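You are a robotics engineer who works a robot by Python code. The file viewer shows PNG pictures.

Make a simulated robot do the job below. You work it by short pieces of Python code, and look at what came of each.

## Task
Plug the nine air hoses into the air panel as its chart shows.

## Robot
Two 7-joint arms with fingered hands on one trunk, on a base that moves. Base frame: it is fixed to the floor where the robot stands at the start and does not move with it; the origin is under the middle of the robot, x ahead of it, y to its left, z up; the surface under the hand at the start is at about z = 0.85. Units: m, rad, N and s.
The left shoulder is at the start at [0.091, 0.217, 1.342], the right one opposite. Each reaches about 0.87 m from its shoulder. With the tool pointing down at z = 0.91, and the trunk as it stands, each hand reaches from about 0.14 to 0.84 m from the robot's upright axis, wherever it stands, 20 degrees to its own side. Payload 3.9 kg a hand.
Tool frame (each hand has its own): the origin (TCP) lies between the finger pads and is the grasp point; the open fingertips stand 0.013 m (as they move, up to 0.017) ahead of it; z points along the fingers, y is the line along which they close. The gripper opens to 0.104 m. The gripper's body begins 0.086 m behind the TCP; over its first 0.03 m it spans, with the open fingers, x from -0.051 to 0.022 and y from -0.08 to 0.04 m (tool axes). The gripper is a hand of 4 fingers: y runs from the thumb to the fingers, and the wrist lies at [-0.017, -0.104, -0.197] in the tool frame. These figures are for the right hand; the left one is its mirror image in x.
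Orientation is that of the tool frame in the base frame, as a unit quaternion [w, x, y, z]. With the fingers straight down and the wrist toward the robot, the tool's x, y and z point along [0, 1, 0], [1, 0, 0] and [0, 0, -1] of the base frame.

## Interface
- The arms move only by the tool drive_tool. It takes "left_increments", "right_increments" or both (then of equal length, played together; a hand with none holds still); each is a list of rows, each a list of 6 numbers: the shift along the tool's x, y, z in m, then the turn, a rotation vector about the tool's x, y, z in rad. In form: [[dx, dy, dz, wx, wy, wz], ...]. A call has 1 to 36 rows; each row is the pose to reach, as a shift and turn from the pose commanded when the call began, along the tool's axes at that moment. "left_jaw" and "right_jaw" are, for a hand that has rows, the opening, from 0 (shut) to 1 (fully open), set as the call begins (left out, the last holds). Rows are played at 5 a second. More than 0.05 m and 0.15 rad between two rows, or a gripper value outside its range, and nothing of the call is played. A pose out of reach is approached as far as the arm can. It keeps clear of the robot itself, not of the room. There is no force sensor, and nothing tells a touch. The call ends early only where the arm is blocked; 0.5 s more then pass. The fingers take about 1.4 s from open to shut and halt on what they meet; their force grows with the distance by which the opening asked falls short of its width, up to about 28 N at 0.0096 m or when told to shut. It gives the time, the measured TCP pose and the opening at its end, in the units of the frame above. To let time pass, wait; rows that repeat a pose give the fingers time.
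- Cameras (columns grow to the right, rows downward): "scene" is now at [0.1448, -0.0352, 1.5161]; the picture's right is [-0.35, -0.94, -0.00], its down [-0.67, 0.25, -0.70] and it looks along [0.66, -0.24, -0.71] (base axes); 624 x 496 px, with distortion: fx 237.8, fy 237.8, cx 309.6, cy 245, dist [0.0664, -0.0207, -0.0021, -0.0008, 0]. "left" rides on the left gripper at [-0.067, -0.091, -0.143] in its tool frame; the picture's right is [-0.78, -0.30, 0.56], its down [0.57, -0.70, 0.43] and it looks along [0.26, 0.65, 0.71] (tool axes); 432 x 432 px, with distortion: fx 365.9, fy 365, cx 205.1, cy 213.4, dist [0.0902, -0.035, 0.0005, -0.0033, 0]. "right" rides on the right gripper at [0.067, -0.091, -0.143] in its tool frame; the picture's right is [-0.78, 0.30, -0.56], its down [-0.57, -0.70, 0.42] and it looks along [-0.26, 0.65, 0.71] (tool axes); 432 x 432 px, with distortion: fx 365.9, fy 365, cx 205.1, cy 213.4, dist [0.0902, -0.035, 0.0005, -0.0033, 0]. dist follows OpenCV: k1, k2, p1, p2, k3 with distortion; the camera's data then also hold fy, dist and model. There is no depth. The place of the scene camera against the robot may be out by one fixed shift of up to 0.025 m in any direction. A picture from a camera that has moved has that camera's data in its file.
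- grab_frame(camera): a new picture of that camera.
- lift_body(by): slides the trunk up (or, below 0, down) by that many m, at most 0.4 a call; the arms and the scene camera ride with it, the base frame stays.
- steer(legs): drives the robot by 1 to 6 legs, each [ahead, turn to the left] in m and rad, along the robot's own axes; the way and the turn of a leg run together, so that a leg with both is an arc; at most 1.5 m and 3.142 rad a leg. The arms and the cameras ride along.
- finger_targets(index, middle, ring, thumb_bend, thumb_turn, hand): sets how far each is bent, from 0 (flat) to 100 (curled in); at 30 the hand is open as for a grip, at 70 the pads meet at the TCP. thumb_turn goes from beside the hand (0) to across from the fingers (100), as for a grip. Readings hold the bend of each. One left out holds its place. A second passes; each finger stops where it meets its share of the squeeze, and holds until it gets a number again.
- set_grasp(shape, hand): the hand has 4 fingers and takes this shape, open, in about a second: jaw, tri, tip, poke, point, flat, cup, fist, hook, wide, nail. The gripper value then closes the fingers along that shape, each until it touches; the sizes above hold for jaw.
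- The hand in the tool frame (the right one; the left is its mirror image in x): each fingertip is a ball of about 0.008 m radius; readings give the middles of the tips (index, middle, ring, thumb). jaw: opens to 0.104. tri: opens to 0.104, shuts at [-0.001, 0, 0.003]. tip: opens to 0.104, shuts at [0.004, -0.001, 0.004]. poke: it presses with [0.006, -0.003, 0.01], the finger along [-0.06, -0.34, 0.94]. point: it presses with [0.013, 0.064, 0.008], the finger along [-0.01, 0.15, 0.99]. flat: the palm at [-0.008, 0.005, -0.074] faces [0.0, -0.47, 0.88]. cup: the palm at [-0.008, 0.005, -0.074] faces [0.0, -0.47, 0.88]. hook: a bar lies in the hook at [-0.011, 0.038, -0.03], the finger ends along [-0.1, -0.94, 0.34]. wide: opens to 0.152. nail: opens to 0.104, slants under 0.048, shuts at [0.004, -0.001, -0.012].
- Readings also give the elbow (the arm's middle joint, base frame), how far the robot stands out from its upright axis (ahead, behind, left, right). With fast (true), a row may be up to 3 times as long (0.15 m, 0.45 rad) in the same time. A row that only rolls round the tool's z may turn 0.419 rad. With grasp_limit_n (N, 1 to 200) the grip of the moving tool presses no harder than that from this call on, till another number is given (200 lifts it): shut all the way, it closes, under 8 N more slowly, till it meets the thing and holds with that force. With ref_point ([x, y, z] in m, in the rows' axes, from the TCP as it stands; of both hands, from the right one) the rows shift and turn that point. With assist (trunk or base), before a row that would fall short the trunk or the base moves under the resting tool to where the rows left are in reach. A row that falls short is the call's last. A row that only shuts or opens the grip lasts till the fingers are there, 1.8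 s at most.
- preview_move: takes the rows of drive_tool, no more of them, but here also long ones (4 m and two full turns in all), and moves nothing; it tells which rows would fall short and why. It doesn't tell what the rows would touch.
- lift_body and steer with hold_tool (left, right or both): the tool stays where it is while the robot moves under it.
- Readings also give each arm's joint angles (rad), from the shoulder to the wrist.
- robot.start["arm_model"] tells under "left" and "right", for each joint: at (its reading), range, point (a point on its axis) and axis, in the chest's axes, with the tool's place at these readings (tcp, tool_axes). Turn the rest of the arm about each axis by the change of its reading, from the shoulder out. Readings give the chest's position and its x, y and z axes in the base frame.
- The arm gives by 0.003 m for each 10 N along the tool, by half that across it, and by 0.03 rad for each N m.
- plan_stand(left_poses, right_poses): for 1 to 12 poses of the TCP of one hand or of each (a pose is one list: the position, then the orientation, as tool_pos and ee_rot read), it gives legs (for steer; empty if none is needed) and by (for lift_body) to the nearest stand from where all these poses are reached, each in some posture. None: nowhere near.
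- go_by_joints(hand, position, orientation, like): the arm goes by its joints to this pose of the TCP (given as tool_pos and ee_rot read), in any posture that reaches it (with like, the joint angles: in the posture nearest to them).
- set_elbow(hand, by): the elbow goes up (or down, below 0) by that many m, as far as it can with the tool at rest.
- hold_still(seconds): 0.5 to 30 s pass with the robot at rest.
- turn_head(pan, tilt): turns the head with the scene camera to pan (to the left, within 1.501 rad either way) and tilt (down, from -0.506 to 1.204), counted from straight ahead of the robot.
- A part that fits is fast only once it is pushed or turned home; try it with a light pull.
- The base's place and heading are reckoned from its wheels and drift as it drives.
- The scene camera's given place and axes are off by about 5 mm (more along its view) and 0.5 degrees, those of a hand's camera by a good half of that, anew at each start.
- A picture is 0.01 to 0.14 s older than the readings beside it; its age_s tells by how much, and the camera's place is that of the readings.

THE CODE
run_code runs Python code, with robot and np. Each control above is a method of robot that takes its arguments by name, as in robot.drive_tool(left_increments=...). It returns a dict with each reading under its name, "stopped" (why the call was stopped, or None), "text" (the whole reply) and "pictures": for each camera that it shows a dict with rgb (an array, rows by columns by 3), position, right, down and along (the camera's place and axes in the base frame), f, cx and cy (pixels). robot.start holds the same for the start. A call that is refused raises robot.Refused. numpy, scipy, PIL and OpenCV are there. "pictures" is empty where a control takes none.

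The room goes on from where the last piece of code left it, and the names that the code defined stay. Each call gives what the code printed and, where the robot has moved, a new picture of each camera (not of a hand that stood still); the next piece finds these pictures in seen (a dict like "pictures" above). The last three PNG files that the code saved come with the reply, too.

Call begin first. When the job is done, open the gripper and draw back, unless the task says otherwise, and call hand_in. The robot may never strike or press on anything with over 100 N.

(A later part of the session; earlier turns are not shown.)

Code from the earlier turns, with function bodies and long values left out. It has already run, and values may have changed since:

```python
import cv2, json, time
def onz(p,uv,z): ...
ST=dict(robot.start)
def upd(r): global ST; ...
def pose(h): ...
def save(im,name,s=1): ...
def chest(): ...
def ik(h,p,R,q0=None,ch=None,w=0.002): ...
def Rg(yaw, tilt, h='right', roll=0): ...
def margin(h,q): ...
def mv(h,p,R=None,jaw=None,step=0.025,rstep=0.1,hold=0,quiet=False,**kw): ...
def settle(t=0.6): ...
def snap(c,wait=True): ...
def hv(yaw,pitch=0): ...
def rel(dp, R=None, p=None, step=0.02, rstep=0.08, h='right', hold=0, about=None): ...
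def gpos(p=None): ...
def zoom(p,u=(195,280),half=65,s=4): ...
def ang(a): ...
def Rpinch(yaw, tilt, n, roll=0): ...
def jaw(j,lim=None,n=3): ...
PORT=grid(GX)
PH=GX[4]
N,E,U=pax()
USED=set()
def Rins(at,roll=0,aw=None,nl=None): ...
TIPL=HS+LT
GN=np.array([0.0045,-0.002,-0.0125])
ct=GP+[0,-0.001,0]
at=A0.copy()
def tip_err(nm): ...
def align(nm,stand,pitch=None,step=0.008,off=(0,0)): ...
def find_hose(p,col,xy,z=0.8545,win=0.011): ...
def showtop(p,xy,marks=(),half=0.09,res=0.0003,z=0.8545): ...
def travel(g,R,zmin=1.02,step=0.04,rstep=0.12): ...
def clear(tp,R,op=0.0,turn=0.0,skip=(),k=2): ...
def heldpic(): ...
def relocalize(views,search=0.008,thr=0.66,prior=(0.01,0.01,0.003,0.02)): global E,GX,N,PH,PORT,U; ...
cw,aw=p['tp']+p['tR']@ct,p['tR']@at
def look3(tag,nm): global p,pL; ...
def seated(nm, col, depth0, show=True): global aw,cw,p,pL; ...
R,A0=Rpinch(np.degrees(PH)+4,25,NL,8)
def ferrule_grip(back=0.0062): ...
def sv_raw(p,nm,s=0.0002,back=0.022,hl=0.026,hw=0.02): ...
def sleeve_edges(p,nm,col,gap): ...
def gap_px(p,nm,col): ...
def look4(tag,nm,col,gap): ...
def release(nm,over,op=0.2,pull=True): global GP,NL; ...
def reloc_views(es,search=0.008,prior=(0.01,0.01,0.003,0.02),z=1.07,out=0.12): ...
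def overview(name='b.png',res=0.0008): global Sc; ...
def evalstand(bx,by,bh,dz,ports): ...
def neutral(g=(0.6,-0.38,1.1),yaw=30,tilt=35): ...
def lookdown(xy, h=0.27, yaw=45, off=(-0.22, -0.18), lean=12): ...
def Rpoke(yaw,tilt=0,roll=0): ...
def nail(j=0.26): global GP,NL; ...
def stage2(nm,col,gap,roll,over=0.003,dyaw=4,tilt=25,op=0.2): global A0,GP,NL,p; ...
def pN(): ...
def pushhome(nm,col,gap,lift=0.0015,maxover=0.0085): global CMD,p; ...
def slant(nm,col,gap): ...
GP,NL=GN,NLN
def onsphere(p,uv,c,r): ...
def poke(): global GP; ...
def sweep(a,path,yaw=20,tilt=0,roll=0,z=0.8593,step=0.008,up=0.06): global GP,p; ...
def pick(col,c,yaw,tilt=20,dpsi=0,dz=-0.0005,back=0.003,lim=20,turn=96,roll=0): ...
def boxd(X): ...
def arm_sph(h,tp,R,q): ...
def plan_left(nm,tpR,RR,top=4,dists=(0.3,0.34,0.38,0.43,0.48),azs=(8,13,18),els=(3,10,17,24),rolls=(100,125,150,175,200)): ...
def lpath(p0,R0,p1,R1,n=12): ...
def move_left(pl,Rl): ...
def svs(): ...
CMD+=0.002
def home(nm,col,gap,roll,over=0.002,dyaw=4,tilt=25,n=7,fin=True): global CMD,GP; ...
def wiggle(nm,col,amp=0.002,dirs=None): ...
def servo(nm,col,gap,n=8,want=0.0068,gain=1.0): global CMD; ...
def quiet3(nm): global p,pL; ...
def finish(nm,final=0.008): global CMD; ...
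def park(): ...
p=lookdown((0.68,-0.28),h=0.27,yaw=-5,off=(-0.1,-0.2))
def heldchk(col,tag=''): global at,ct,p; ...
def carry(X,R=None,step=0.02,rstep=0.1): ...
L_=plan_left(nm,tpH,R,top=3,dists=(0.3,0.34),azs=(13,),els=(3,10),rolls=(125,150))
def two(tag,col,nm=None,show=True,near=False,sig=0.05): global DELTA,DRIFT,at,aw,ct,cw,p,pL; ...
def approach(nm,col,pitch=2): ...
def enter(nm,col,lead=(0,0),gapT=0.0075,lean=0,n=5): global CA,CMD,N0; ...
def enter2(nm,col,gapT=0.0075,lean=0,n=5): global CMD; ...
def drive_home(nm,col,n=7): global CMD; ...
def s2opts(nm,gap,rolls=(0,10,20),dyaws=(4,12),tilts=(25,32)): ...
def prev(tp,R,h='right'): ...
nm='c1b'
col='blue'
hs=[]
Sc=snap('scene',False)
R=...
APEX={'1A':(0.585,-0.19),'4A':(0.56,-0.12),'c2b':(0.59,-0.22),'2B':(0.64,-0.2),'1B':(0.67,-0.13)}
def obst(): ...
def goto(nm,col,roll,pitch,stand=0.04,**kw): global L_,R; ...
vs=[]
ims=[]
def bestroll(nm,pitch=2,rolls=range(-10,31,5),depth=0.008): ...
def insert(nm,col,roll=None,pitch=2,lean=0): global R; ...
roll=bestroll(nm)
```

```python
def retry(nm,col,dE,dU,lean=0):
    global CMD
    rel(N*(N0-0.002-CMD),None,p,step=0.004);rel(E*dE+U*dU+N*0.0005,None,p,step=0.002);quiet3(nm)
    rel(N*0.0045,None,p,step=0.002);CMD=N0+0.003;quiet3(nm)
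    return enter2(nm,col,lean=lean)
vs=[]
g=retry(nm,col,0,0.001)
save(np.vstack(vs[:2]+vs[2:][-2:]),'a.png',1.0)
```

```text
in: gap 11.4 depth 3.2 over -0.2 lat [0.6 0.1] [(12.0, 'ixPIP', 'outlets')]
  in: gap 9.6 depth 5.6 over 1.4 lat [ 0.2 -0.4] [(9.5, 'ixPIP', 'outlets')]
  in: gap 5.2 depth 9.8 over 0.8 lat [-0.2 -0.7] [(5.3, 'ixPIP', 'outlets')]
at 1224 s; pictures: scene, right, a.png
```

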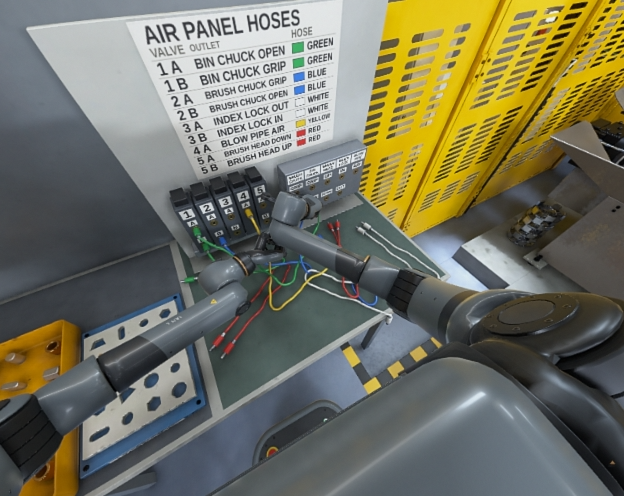

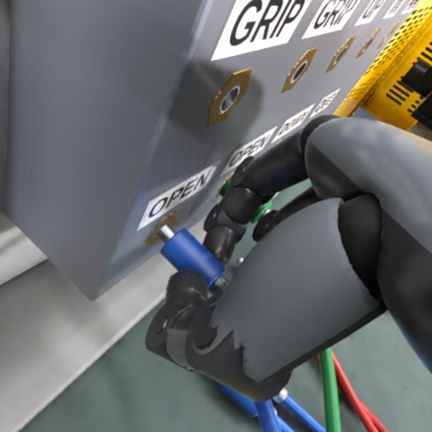

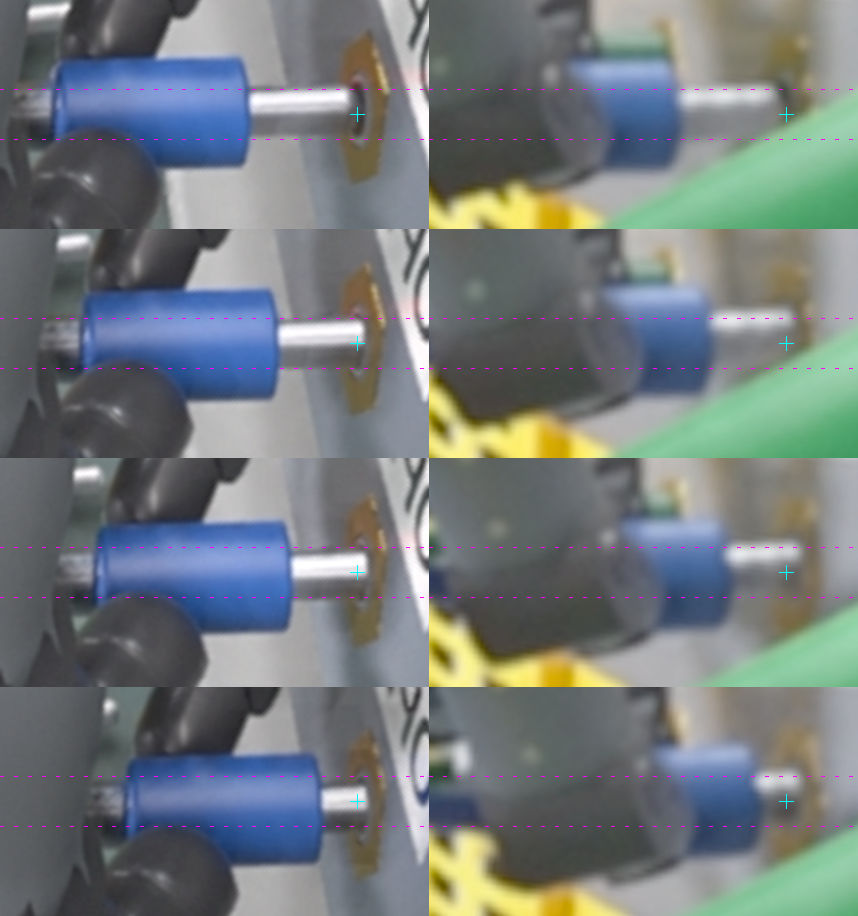

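```python
def s2best(nm,gap,rolls=(-5,0,5,10,15,20,25),dyaws=(4,12),tilts=(22,28,35)):
    o=[];XL,rL=arm_sph('left',*pose('left'),np.array(ST['left_joint angles']))
    for roll in rolls:
      for dyaw in dyaws:
        for tilt in tilts:
            R,_=Rpinch(np.degrees(PH)+dyaw,tilt,[0.0085,0.025,0.0008],roll)
            cl=min(clear(PORT[nm]-N*0.030-R@GN,R,0,0,k=1)+clear(PORT[nm]-N*(gap+0.033)-R@GN,R,0.002,0,k=1))
            o.append((min(cl[0],9)-0.04*abs(tilt-26)-0.03*abs(dyaw-4)-0.02*abs(roll-10),roll,dyaw,tilt,cl,R))
    o.sort(key=lambda t:-t[0])
    for _,roll,dyaw,tilt,cl,R in o:
        tp=PORT[nm]-N*(gap+0.034)-R@GN;q,e=ik('right',tp,R);m=margin('right',q)
        XR,rR=arm_sph('right',tp,R,q);c3=(np.linalg.norm(XL[:,None]-XR,axis=2)-rL[:,None]-rR).min()
        if m>0.13 and e<0.001 and c3>0.01: print('s2',roll,dyaw,tilt,cl,'m %.2f left %.3f'%(m,c3));return dict(roll=roll,dyaw=dyaw,tilt=tilt),cl[0]
vs=[];ims=[]
o,cl=s2best(nm,0.0052)
if cl>3:
    ok=home(nm,col,0.0052,over=0.001,**o)
    print(ok,ST['right_joint angles']);save(np.vstack(vs[:1]+vs[-3:]),'a.png',1.0)
```

```text
s2 5 4 28 (9.1, 'ixPIP', 'c2b') m 0.45 left 0.036
clear home [(11.3, 'ixPIP', 'c2b'), (14.8, 'ixDIP', 'c2b'), (21.6, 'thIP', 'outlets')]
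seated gap 7.5 dir [ 1.2 -2.3] sc 1.32 0 1
grip pinch [-38.7   2.3  -0.7] [ 0.0078  0.01   -0.0097  0.0004 -0.0109 -0.0131] cam [-0.0246  0.2602  1.1052]
  gap 6.8 over 0.0 lean [-5.4  6.8] pinch -38.7 0.103 0.159 0.158
  gap 5.8 over 3.0 lean [-4.3  1. ] pinch -37.7 0.112 0.158 0.156
  gap 5.4 over 5.2 lean [-1.1 -0.8] pinch -37.4 0.108 0.158 0.158
  gap 3.4 over 5.8 lean [-1.6  0.8] pinch -35.5 0.115 0.159 0.156
  gap 0.0 over 5.0 lean [ 0.5 -1.5] pinch -32.7 0.105 0.161 0.159
final pinch [-31.3  -1.6   3.8] [ 0.0081  0.0101 -0.0104  0.0008 -0.0091 -0.0139] cam [-0.0164  0.257   1.1099]
final pinch [-31.2  -1.4   3.5] [ 0.0081  0.0101 -0.0104  0.0008 -0.0091 -0.0139] cam [-0.0161  0.2572  1.1096]
pull pinch [-32.7  -3.    3.6] [ 0.0083  0.0102 -0.0087  0.0014 -0.0086 -0.0138] cam [-0.0188  0.2556  1.1098]
free pinch [-77.9  -7.5  68.8] [ 0.0083  0.0203 -0.0118 -0.0008 -0.0215 -0.0129] cam [-0.0666  0.2525  1.1748]
True [0.391, 0.239, -0.335, 1.648, -0.246, -1.833, 2.239]
at 1247 s; pictures: scene, right, a.png
```

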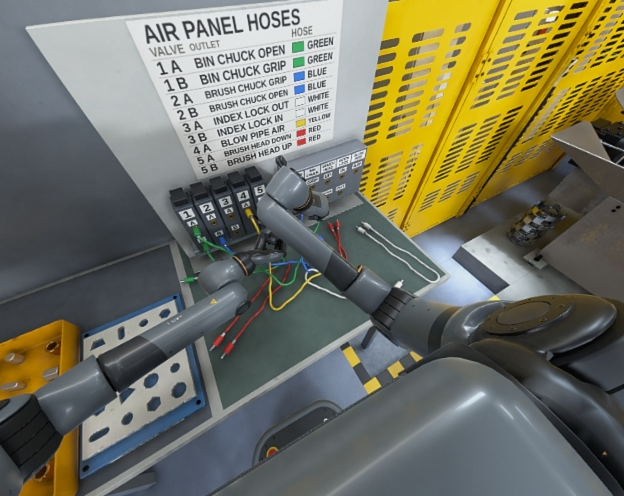

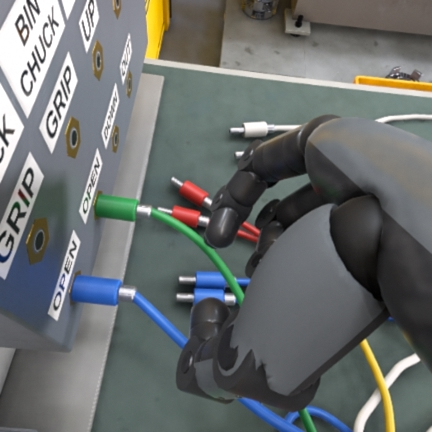

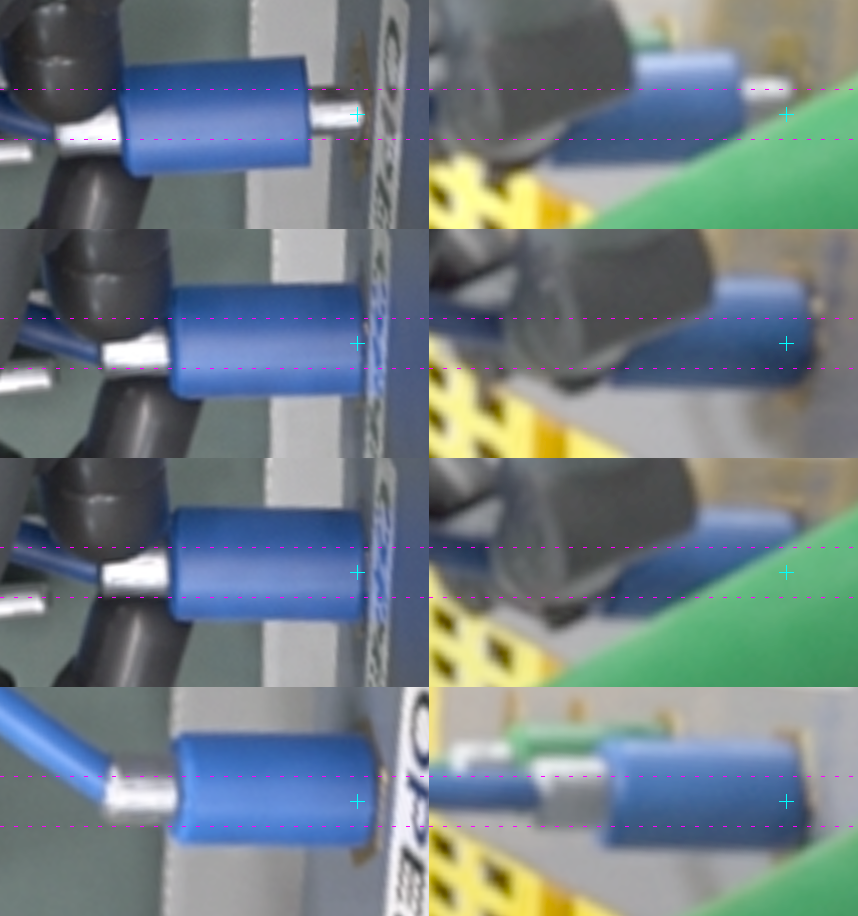

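```python
rel(-N*0.05+U*0.04+E*0.04)
l0,L0=pose('left');mv('left',l0+[-0.05,0.03,0.05]);park();overview()
```

```text
left direct [0.109 0.08  0.12 ]
[0.134, 1.888, -0.901, 2.454, 0.953, 0.552, -1.494]
at 1256 s; pictures: scene, right, left, b.png
```

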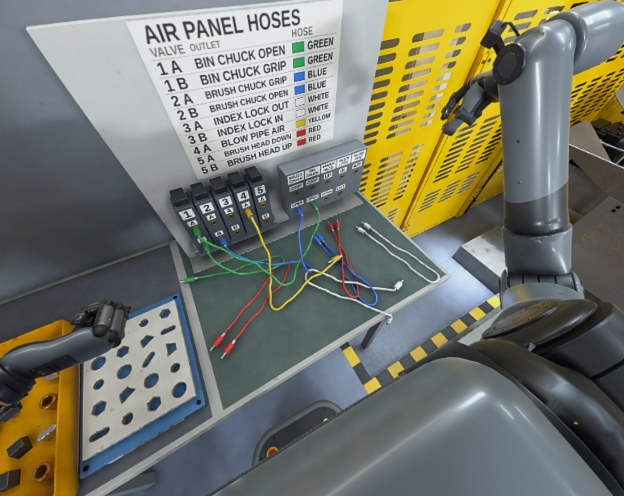

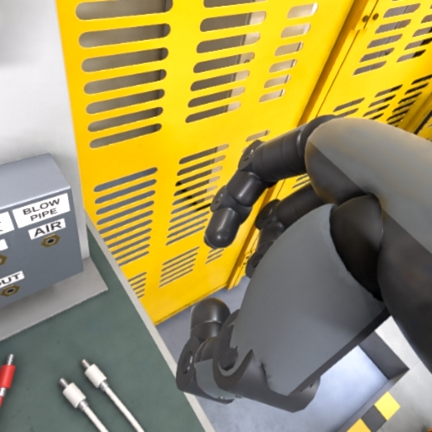

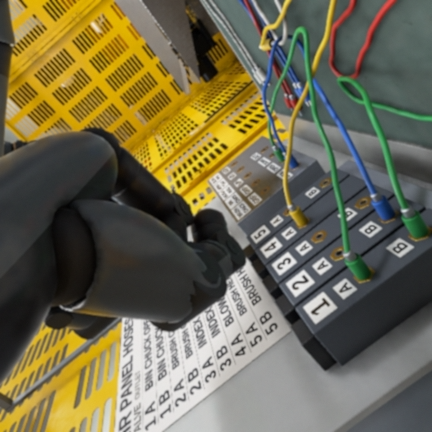

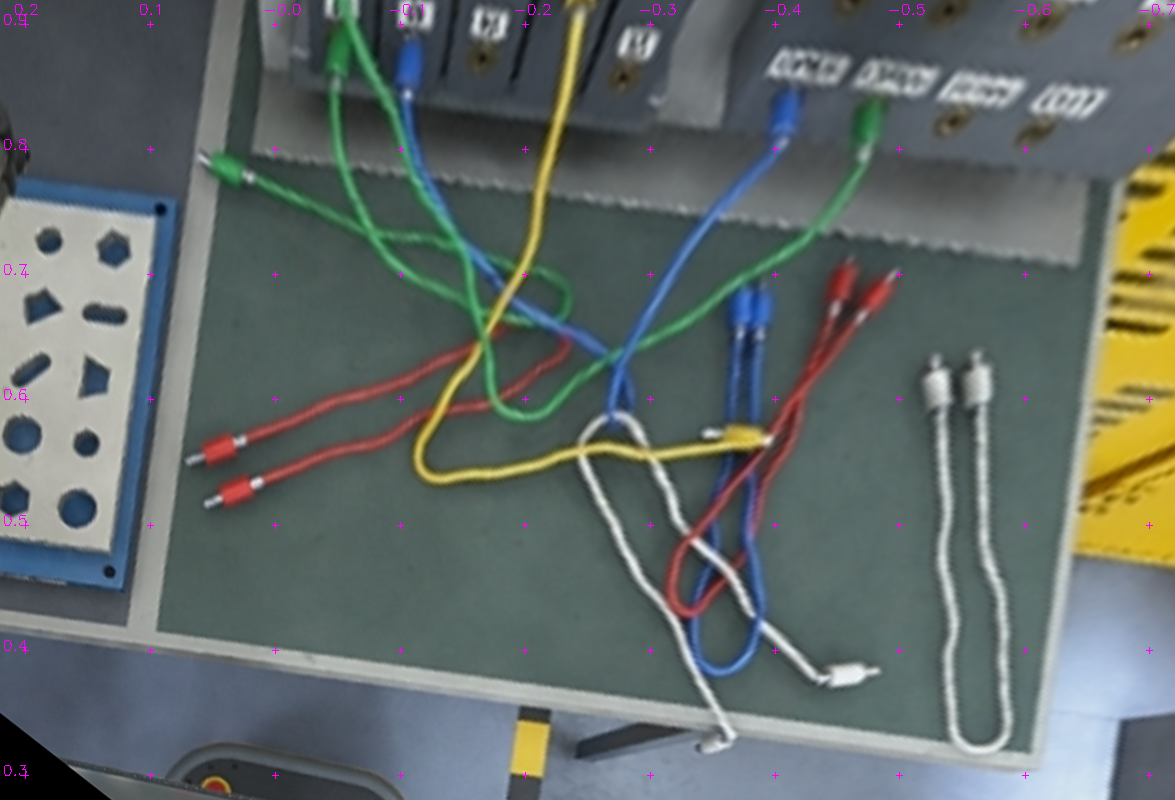

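```python
APEX.update({'c1b':(0.58,-0.27),'2B':(0.60,-0.28)})
neutral((0.58,-0.34,1.05),45,25)
p=lookdown((0.52,-0.32),h=0.3,yaw=55,off=(-0.25,-0.15))
save(showtop(p,(0.50,-0.32),half=0.16,res=0.0004),'b.png');pA=p
for y_ in(75,95):
    R,_=Rpinch(y_,6,NL);q,e=ik('right',np.array([0.555,-0.32,0.862])-R@GP,R);print(y_,q.round(2),e,margin('right',q))
```

```text
ik [-0.14  0.7  -0.15  2.29  0.28 -1.26  1.26] 0.0
[-0.143, 0.684, -0.155, 2.29, 0.267, -1.269, 1.25] [0.1097, -0.3657, 1.0927]
75 [-0.07  0.88 -0.65  1.93  0.02 -0.95  1.32] 2.271719582625403e-06 0.5826840734879748
95 [ 0.07  1.14 -0.84  1.92  0.21 -0.64  1.18] 1.7739170023097853e-06 0.5894914723317968
at 1261 s; pictures: scene, right, b.png
```

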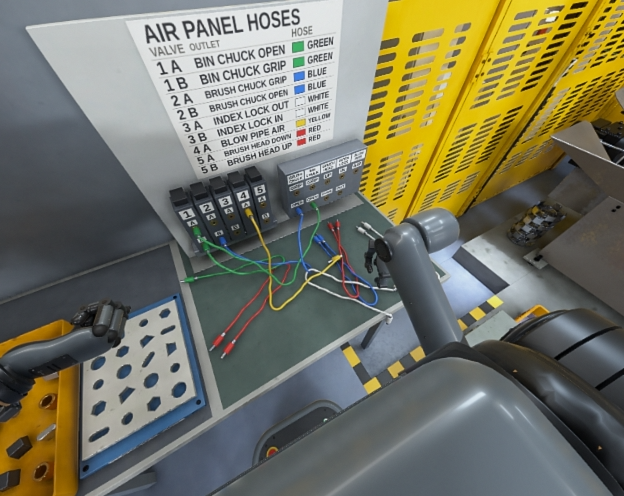

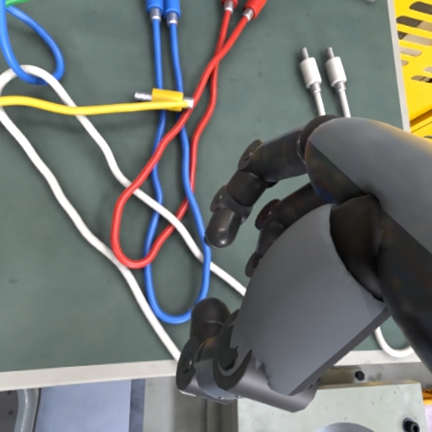

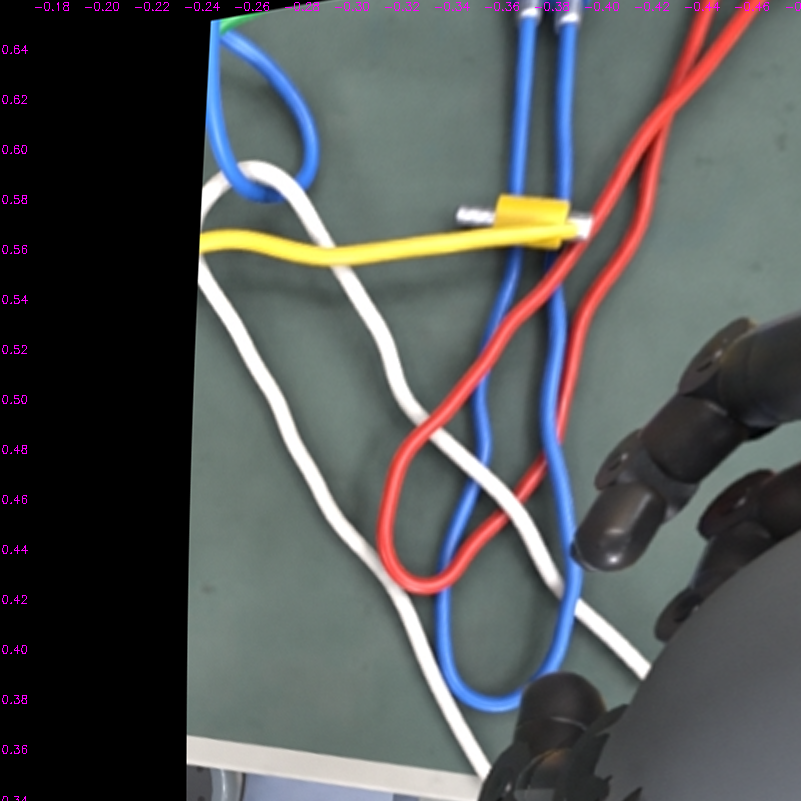

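```python
def pinch_hose(col,c,yaw,tilt=8,lim=12,op=0.2,z=0.8575,lift=0.016):
    global p,A0
    R,A0=Rpinch(yaw,tilt,NL);g=np.array([c[0],c[1],z]);print('clear',clear(g-R@GP,R,0.003))
    travel(g+[0,0,0.03],R,zmin=min(gpos()[2],1.0));jaw(op,200,n=1)
    p=snap('right');im0=zoom(p,(205,275),75,2);rel(g-gpos(p),None,p,step=0.007)
    p=snap('right');im1=zoom(p,(205,275),75,2);print(gpos(p)-g)
    jaw(0,lim);rel([0,0,lift],step=0.008)
    p=snap('right');print(ST['right_gripper_width'],p['tips'][[0,3]].ravel(),ST['right_joint angles']);return np.hstack([im0,im1,zoom(p,(205,275),75,2)])
c,hy=find_hose(pA,'yellow',np.array([0.56,-0.325]),z=0.866);print(c,hy)
im=pinch_hose('yellow',c,92,tilt=6,z=0.8645,lift=0.03)
save(im,'a.png')
```

```text
[ 0.5553 -0.3259  0.866 ] 97.4657020524878
clear [(120.9, 'ixPIP', 'c1b'), (124.4, 'ixMCP', 'c1b')]
[-0.0001  0.0013 -0.0004]
0.0001 [ 0.0067  0.0002 -0.0131  0.     -0.0055 -0.0146] [-0.204, 0.243, -0.103, 1.99, 0.211, -1.115, 0.206]
at 1272 s; pictures: scene, right, a.png
```

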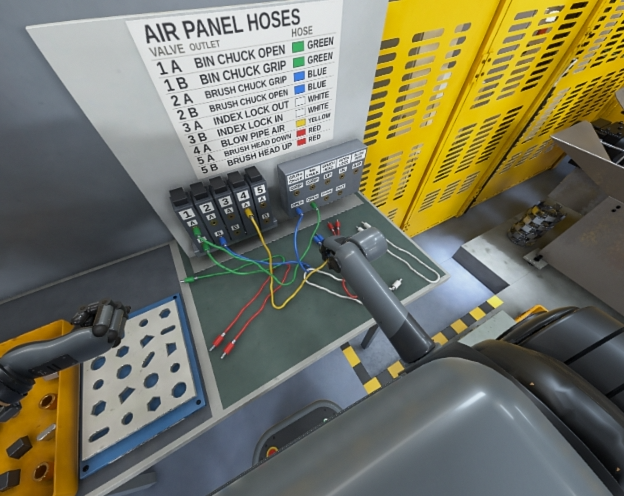

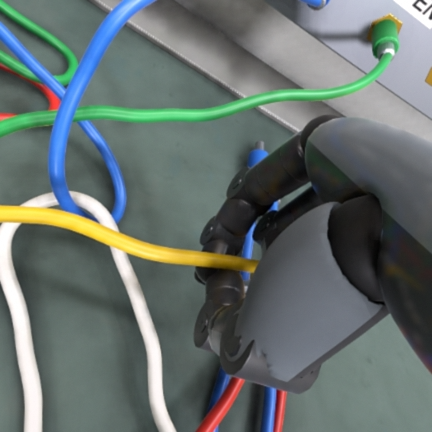

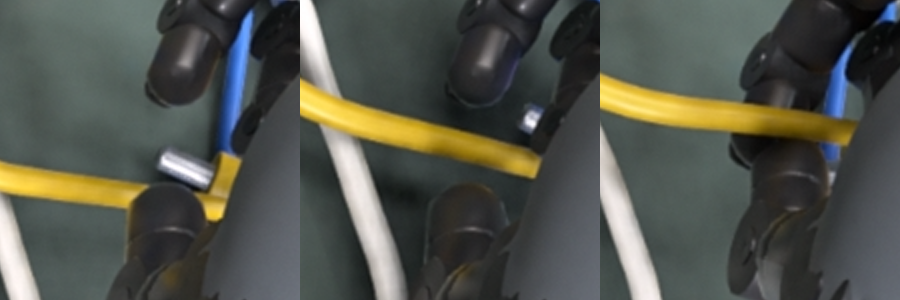

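```python
rel([0,0,0.03],step=0.01)
upd(robot.lift_body(by=0.14,hold_tool='right'));print(chest()[0],gpos(),ST['right_joint angles'])
rel(np.array([0.48,-0.305,0.935])-gpos(),Rpinch(75,6,NL)[0],about=GP,step=0.015)
p=snap('right');i1=p['rgb']
R=Rpinch(55,6,NL)[0];tgt=np.array([0.415,-0.225,0.93]);print(prev(tgt-R@GP,R))
rel(tgt-gpos(),R,about=GP,step=0.015);p=snap('right');print(gpos(p),ST['right_joint angles'])
save(np.hstack([i1,p['rgb']]),'a.png')
```

```text
[0.1353 0.0417 1.4609] [ 0.5558 -0.3257  0.9234] [-0.182, 0.201, -0.134, 1.649, 0.192, -0.803, 0.155]
every row is in reach
right fingertips at the last pose, as now bent (base frame): [[0.418, -0.224, 0.931], [0.399, -0.237, 0.974], [0.383, -0.248, 0.979], [0.408, -0.224, 0.933]]
[ 0.4147 -0.2242  0.9316] [-0.646, 0.211, -0.527, 1.89, -0.754, -0.925, 1.422]
at 1282 s; pictures: scene, right, left, a.png
```

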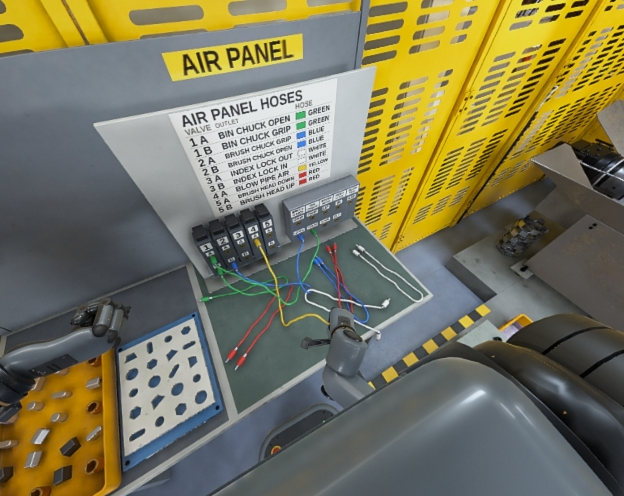

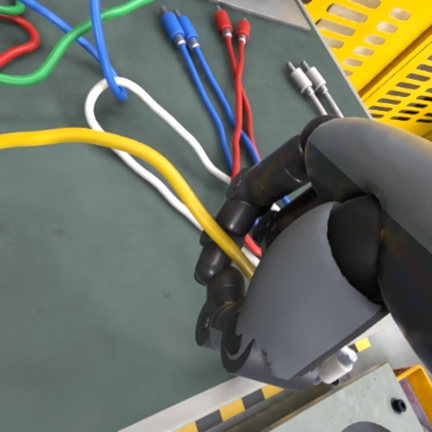

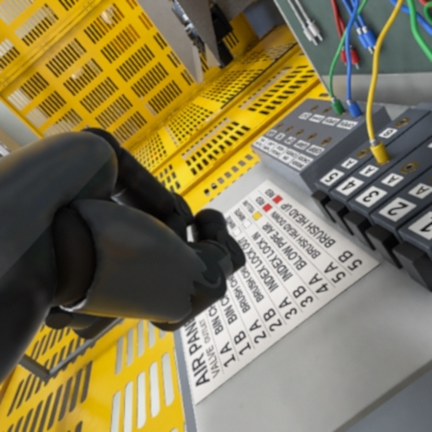

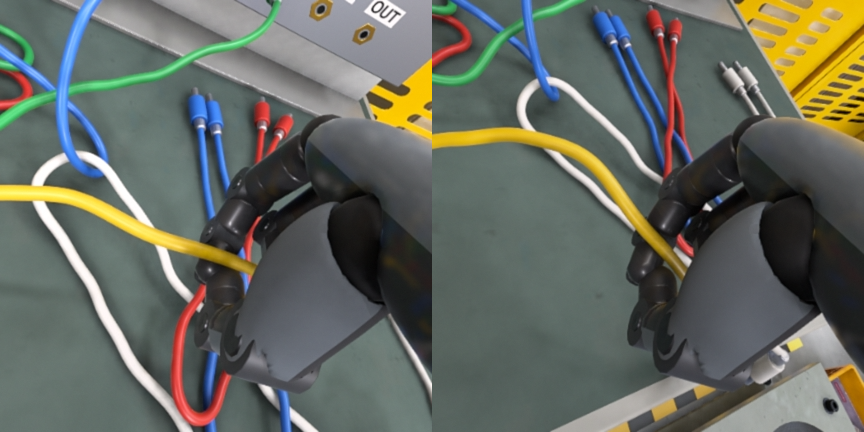

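```python
R=Rpinch(40,6,NL)[0];tgt=np.array([0.415,-0.16,0.90])
rel(tgt-gpos(),R,about=GP,step=0.015);p=snap('right');i1=p['rgb'];print(gpos(p),ST['right_joint angles'])
rel([0,0,-0.037],step=0.01);jaw(0.3,200);p=snap('right');i2=p['rgb']
rel([0,0,0.06],step=0.015);rel([0.04,-0.15,0.08],Rg(45,20),about=GP,step=0.03);jaw(0.26,n=1)
p=lookdown((0.42,-0.28),h=0.3,yaw=55,off=(-0.25,-0.1))
save(np.hstack([i1,i2]),'a.png');save(showtop(p,(0.43,-0.28),half=0.16,res=0.0004),'b.png');pA=p
```

```text
[ 0.4148 -0.1589  0.9006] [-0.476, 0.208, -0.773, 1.679, -0.86, -1.234, 1.929]
at 1300 s; pictures: scene, right, a.png, b.png
```

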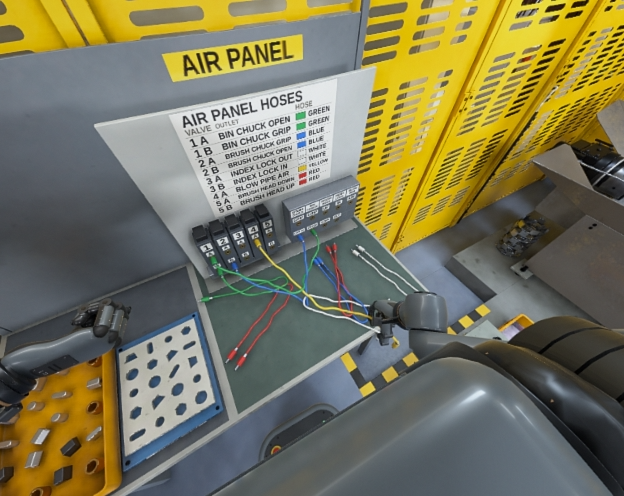

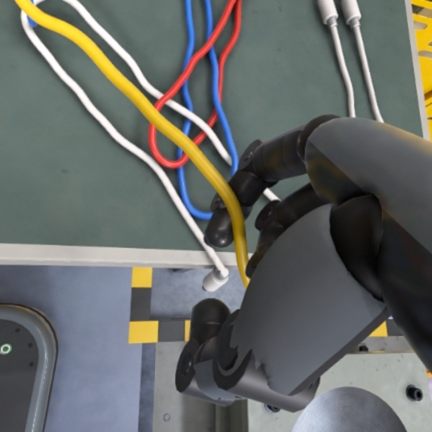

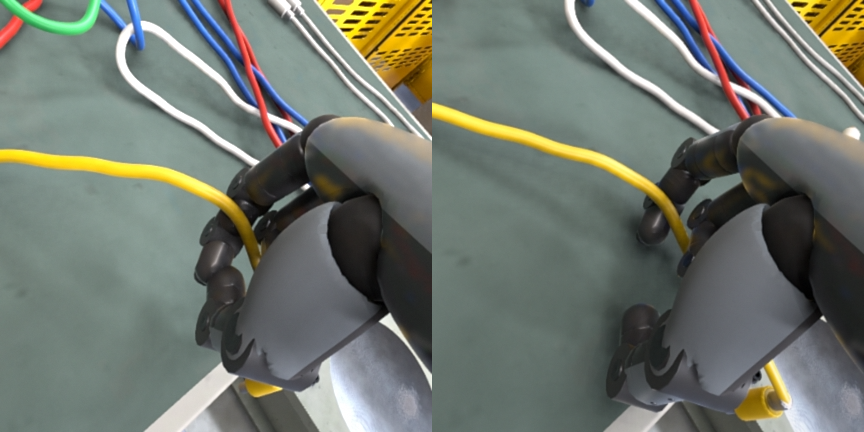

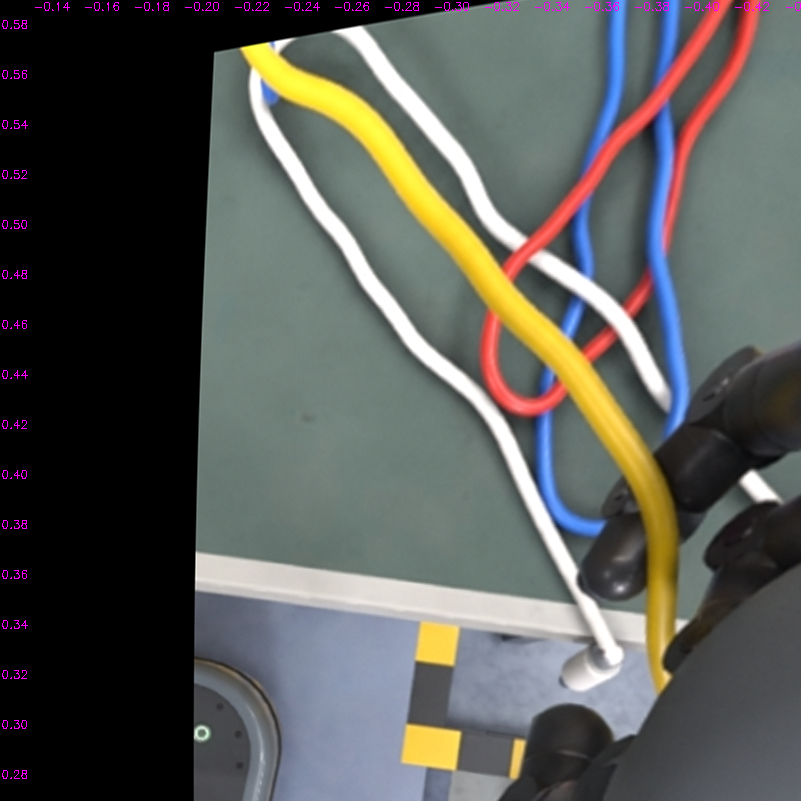

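```python
print(gpos())
R=Rpinch(40,6,NL)[0]
rel(np.array([0.42,-0.16,0.92])-gpos(),R,about=GP,step=0.02);rel([0,0,-0.035],step=0.012)
jaw(0.9,200,n=5);p=snap('right');i1=p['rgb']
rel([0.01,-0.015,0.05],step=0.012);p=snap('right')
save(np.hstack([i1,p['rgb']]),'a.png')
```

```text
[ 0.3238 -0.3038  0.9966]
at 1311 s; pictures: scene, right, a.png
```

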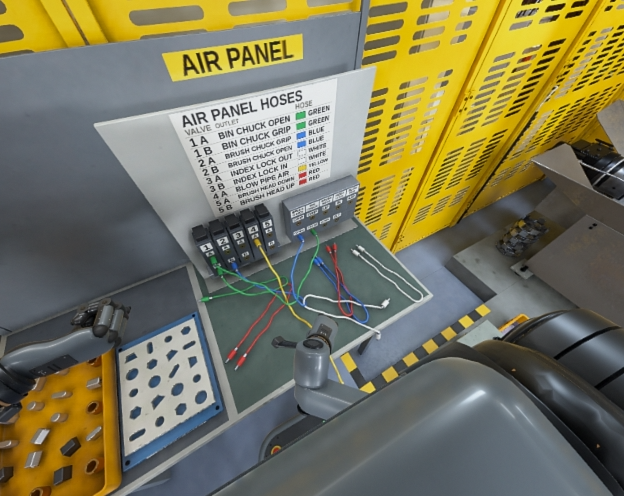

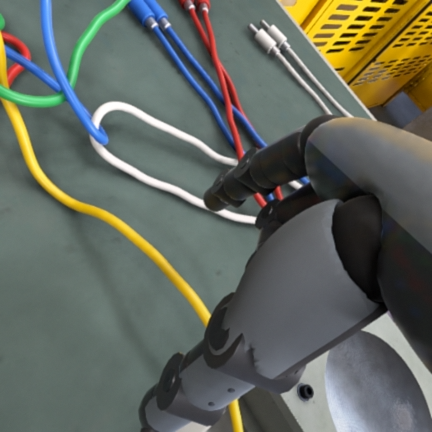

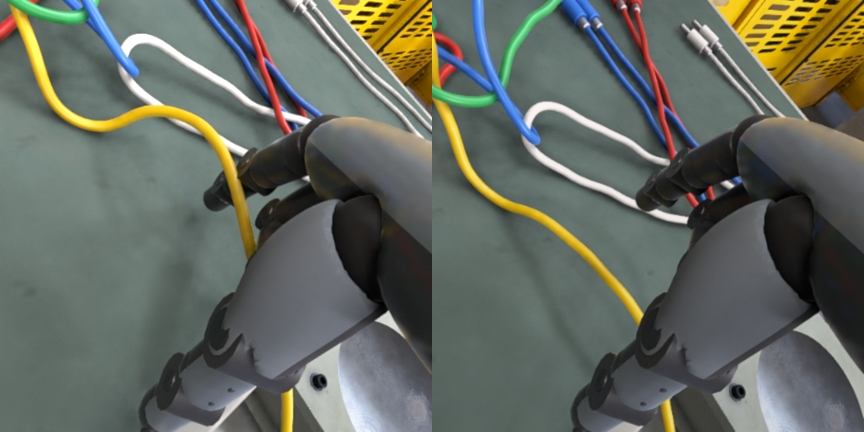

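```python
rel([0.02,0,0.06],step=0.02);p=snap('right');i1=p['rgb'];jaw(0.26,n=2)
p=lookdown((0.42,-0.28),h=0.3,yaw=55,off=(-0.25,-0.1))
save(showtop(p,(0.43,-0.28),half=0.16,res=0.0004),'b.png');pA=p
```

```text
at 1320 s; pictures: scene, right, b.png
```

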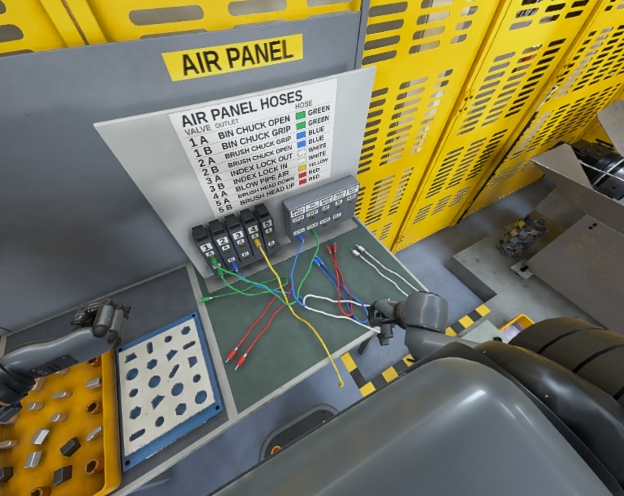

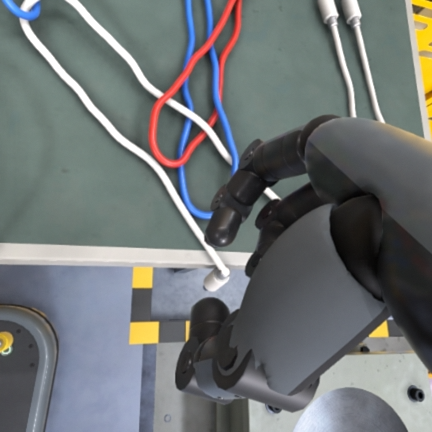

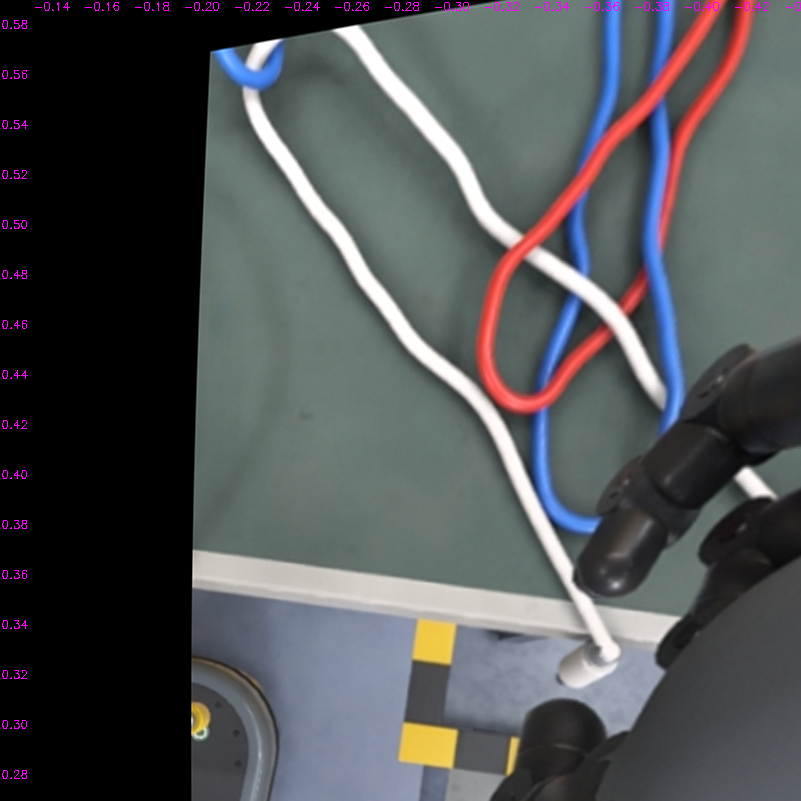

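```python
poke()
im=sweep((0.364,-0.363),[(0.378,-0.285)],yaw=45,up=0.07,z=0.860)
save(im,'a.png');nail()
p=lookdown((0.38,-0.26),h=0.26,yaw=55,off=(-0.25,-0.1))
save(showtop(p,(0.37,-0.27),half=0.12,res=0.0004),'b.png');pA=p
```

```text
down [ 0.3641 -0.3639  0.8602] [ 0.0063 -0.0114 -0.001 ] [ 0.0063 -0.0114 -0.001 ]
end [ 0.3793 -0.2849  0.8607] [ 0.0073 -0.0021  0.0018]
at 1340 s; pictures: scene, right, a.png, b.png
```

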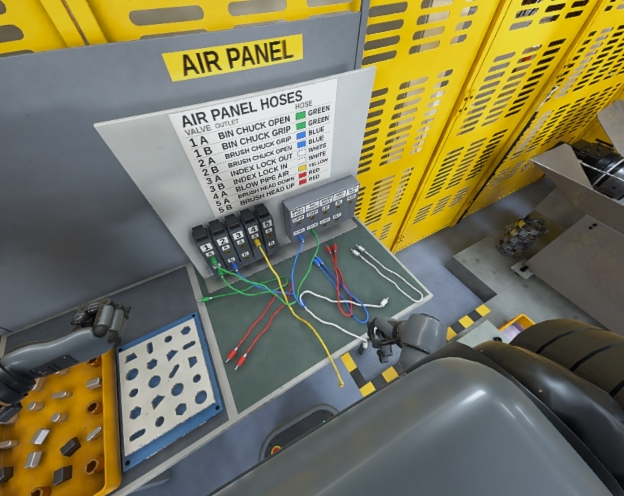

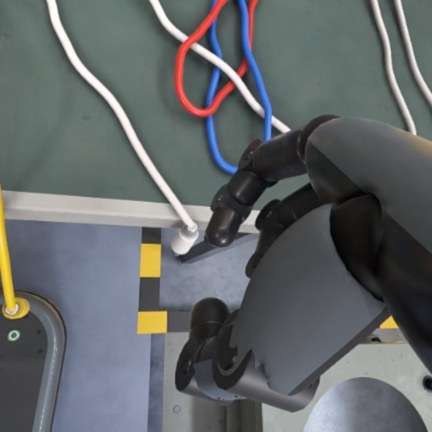

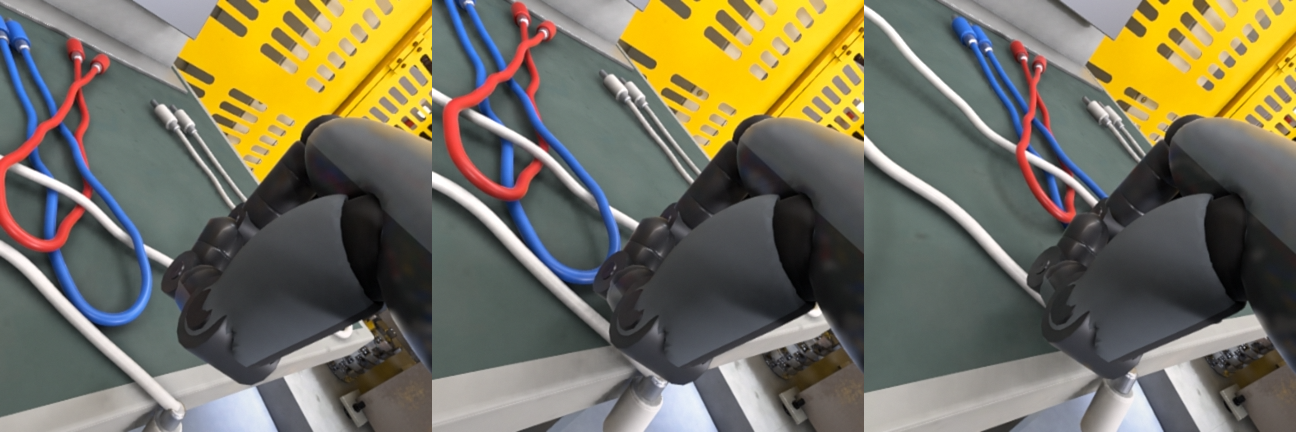

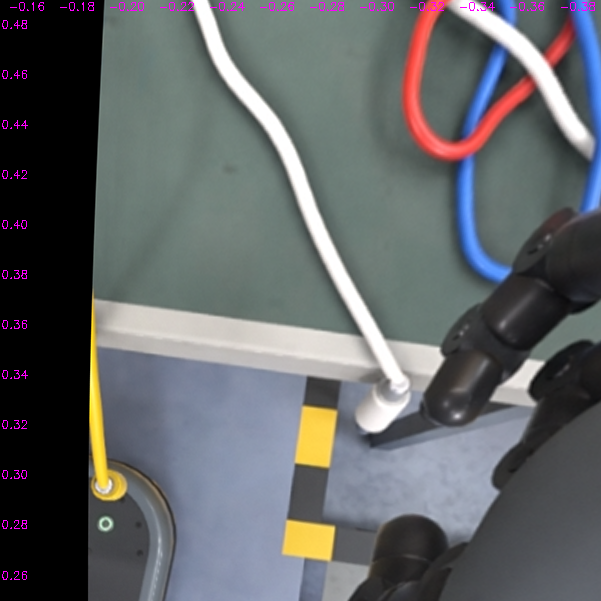

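```python
c,hy=find_hose(pA,'white',np.array([0.412,-0.27]),z=0.858);print(c,hy)
im=pinch_hose('white',c,25,tilt=6,z=0.8578,lift=0.03,op=0.22)
save(im,'a.png')
```

```text
[ 0.4122 -0.2704  0.858 ] -160.33331046963647
clear [(284.3, 'cam', '4A'), (296.7, 'ixMCP', 'c1b')]
[0.0011 0.0023 0.0004]
0.0 [ 0.0066  0.0028 -0.0107  0.0001 -0.0126 -0.0124] [-0.466, 0.232, -0.548, 1.667, -0.728, -1.213, 1.972]
at 1351 s; pictures: scene, right, a.png
```

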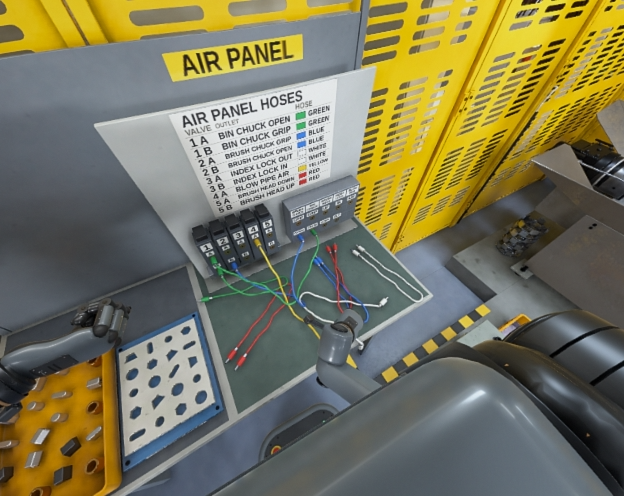

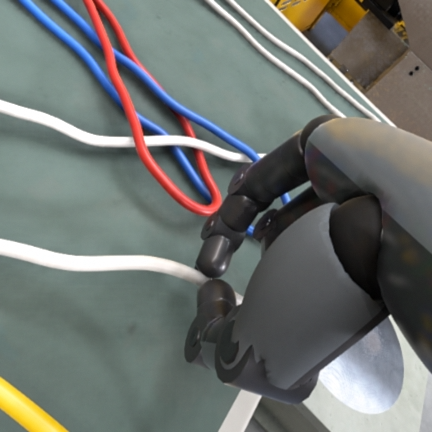

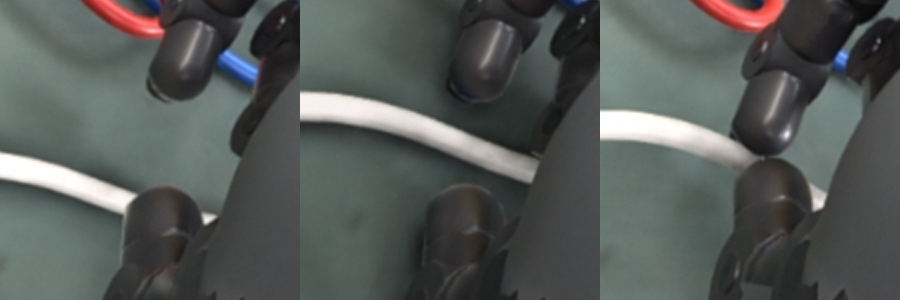

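```python
rel([0.0,0,0.03],step=0.008);rel([0.015,0.005,0.02],step=0.008);p=snap('right');i1=p['rgb']
rel([0.035,0.02,0.0],step=0.008);p=snap('right');print(gpos(p))
Sc=snap('scene',False);save(np.hstack([i1,p['rgb'],cv2.resize(Sc['rgb'][270:400,270:400],(432,432),interpolation=cv2.INTER_CUBIC)]),'a.png')
```

```text
[ 0.4624 -0.2454  0.9378]
at 1357 s; pictures: scene, right, a.png
```

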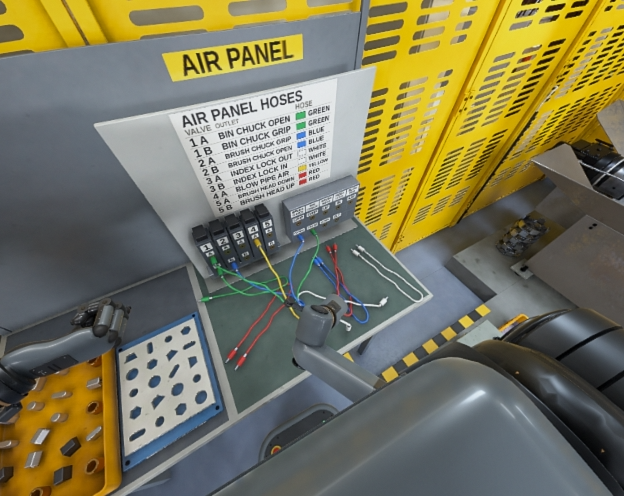

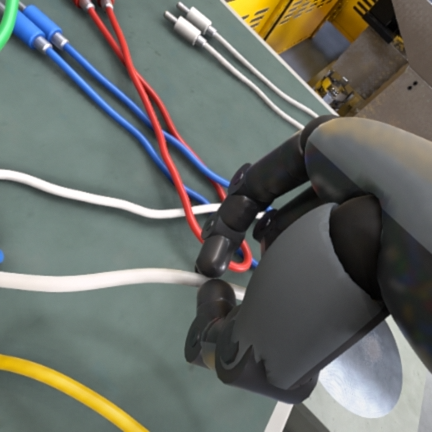

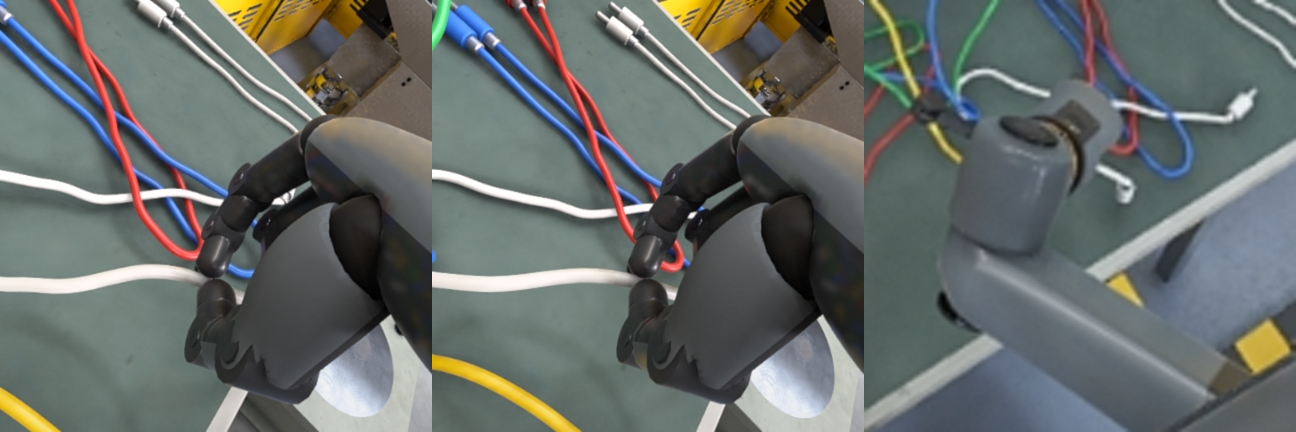

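```python
print(onsphere(Sc,(348.8,324.3),gpos(p),0.083),onz(Sc,(348,331),0.87),onz(Sc,(348,331),0.851))
save(Sc['rgb'][290:350,320:380],'a.png',8)
```

```text
[array([ 0.3875, -0.2643,  0.9679]), array([ 0.3997, -0.2873,  0.9031])] [ 0.3919 -0.282   0.87  ] [ 0.3951 -0.2883  0.851 ]
at 1357 s; pictures: a.png
```

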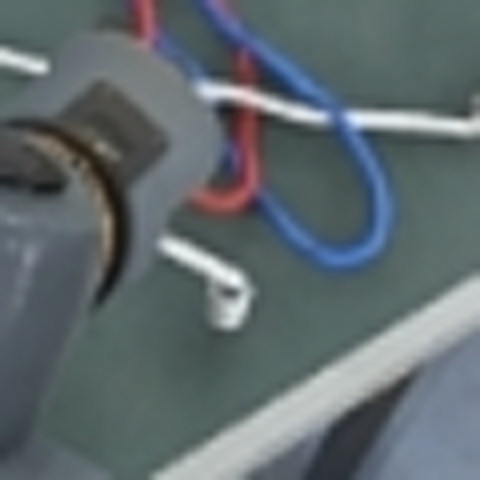

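```python
rel([0,0,0.01]);rel([-0.008,0.045,0],step=0.01);settle(0.8);rel([0,0,-0.018],step=0.006)
Sc=snap('scene');a1=Sc['rgb'][285:355,305:375].copy()
rel([0.016,-0.024,-0.014],step=0.006);rel([0.014,-0.018,-0.045],step=0.008)
Sc=snap('scene');a2=Sc['rgb'][285:355,305:375].copy();print(gpos())
jaw(0.26,200);rel([0,0,0.07],step=0.015)
p=lookdown((0.42,-0.27),h=0.26,yaw=60,off=(-0.25,-0.1))
save(np.hstack([a1,a2]),'a.png',5);save(showtop(p,(0.43,-0.27),half=0.12,res=0.0004),'b.png');pA=p
```

```text
[ 0.4858 -0.2415  0.8696]
at 1373 s; pictures: scene, right, a.png, b.png
```

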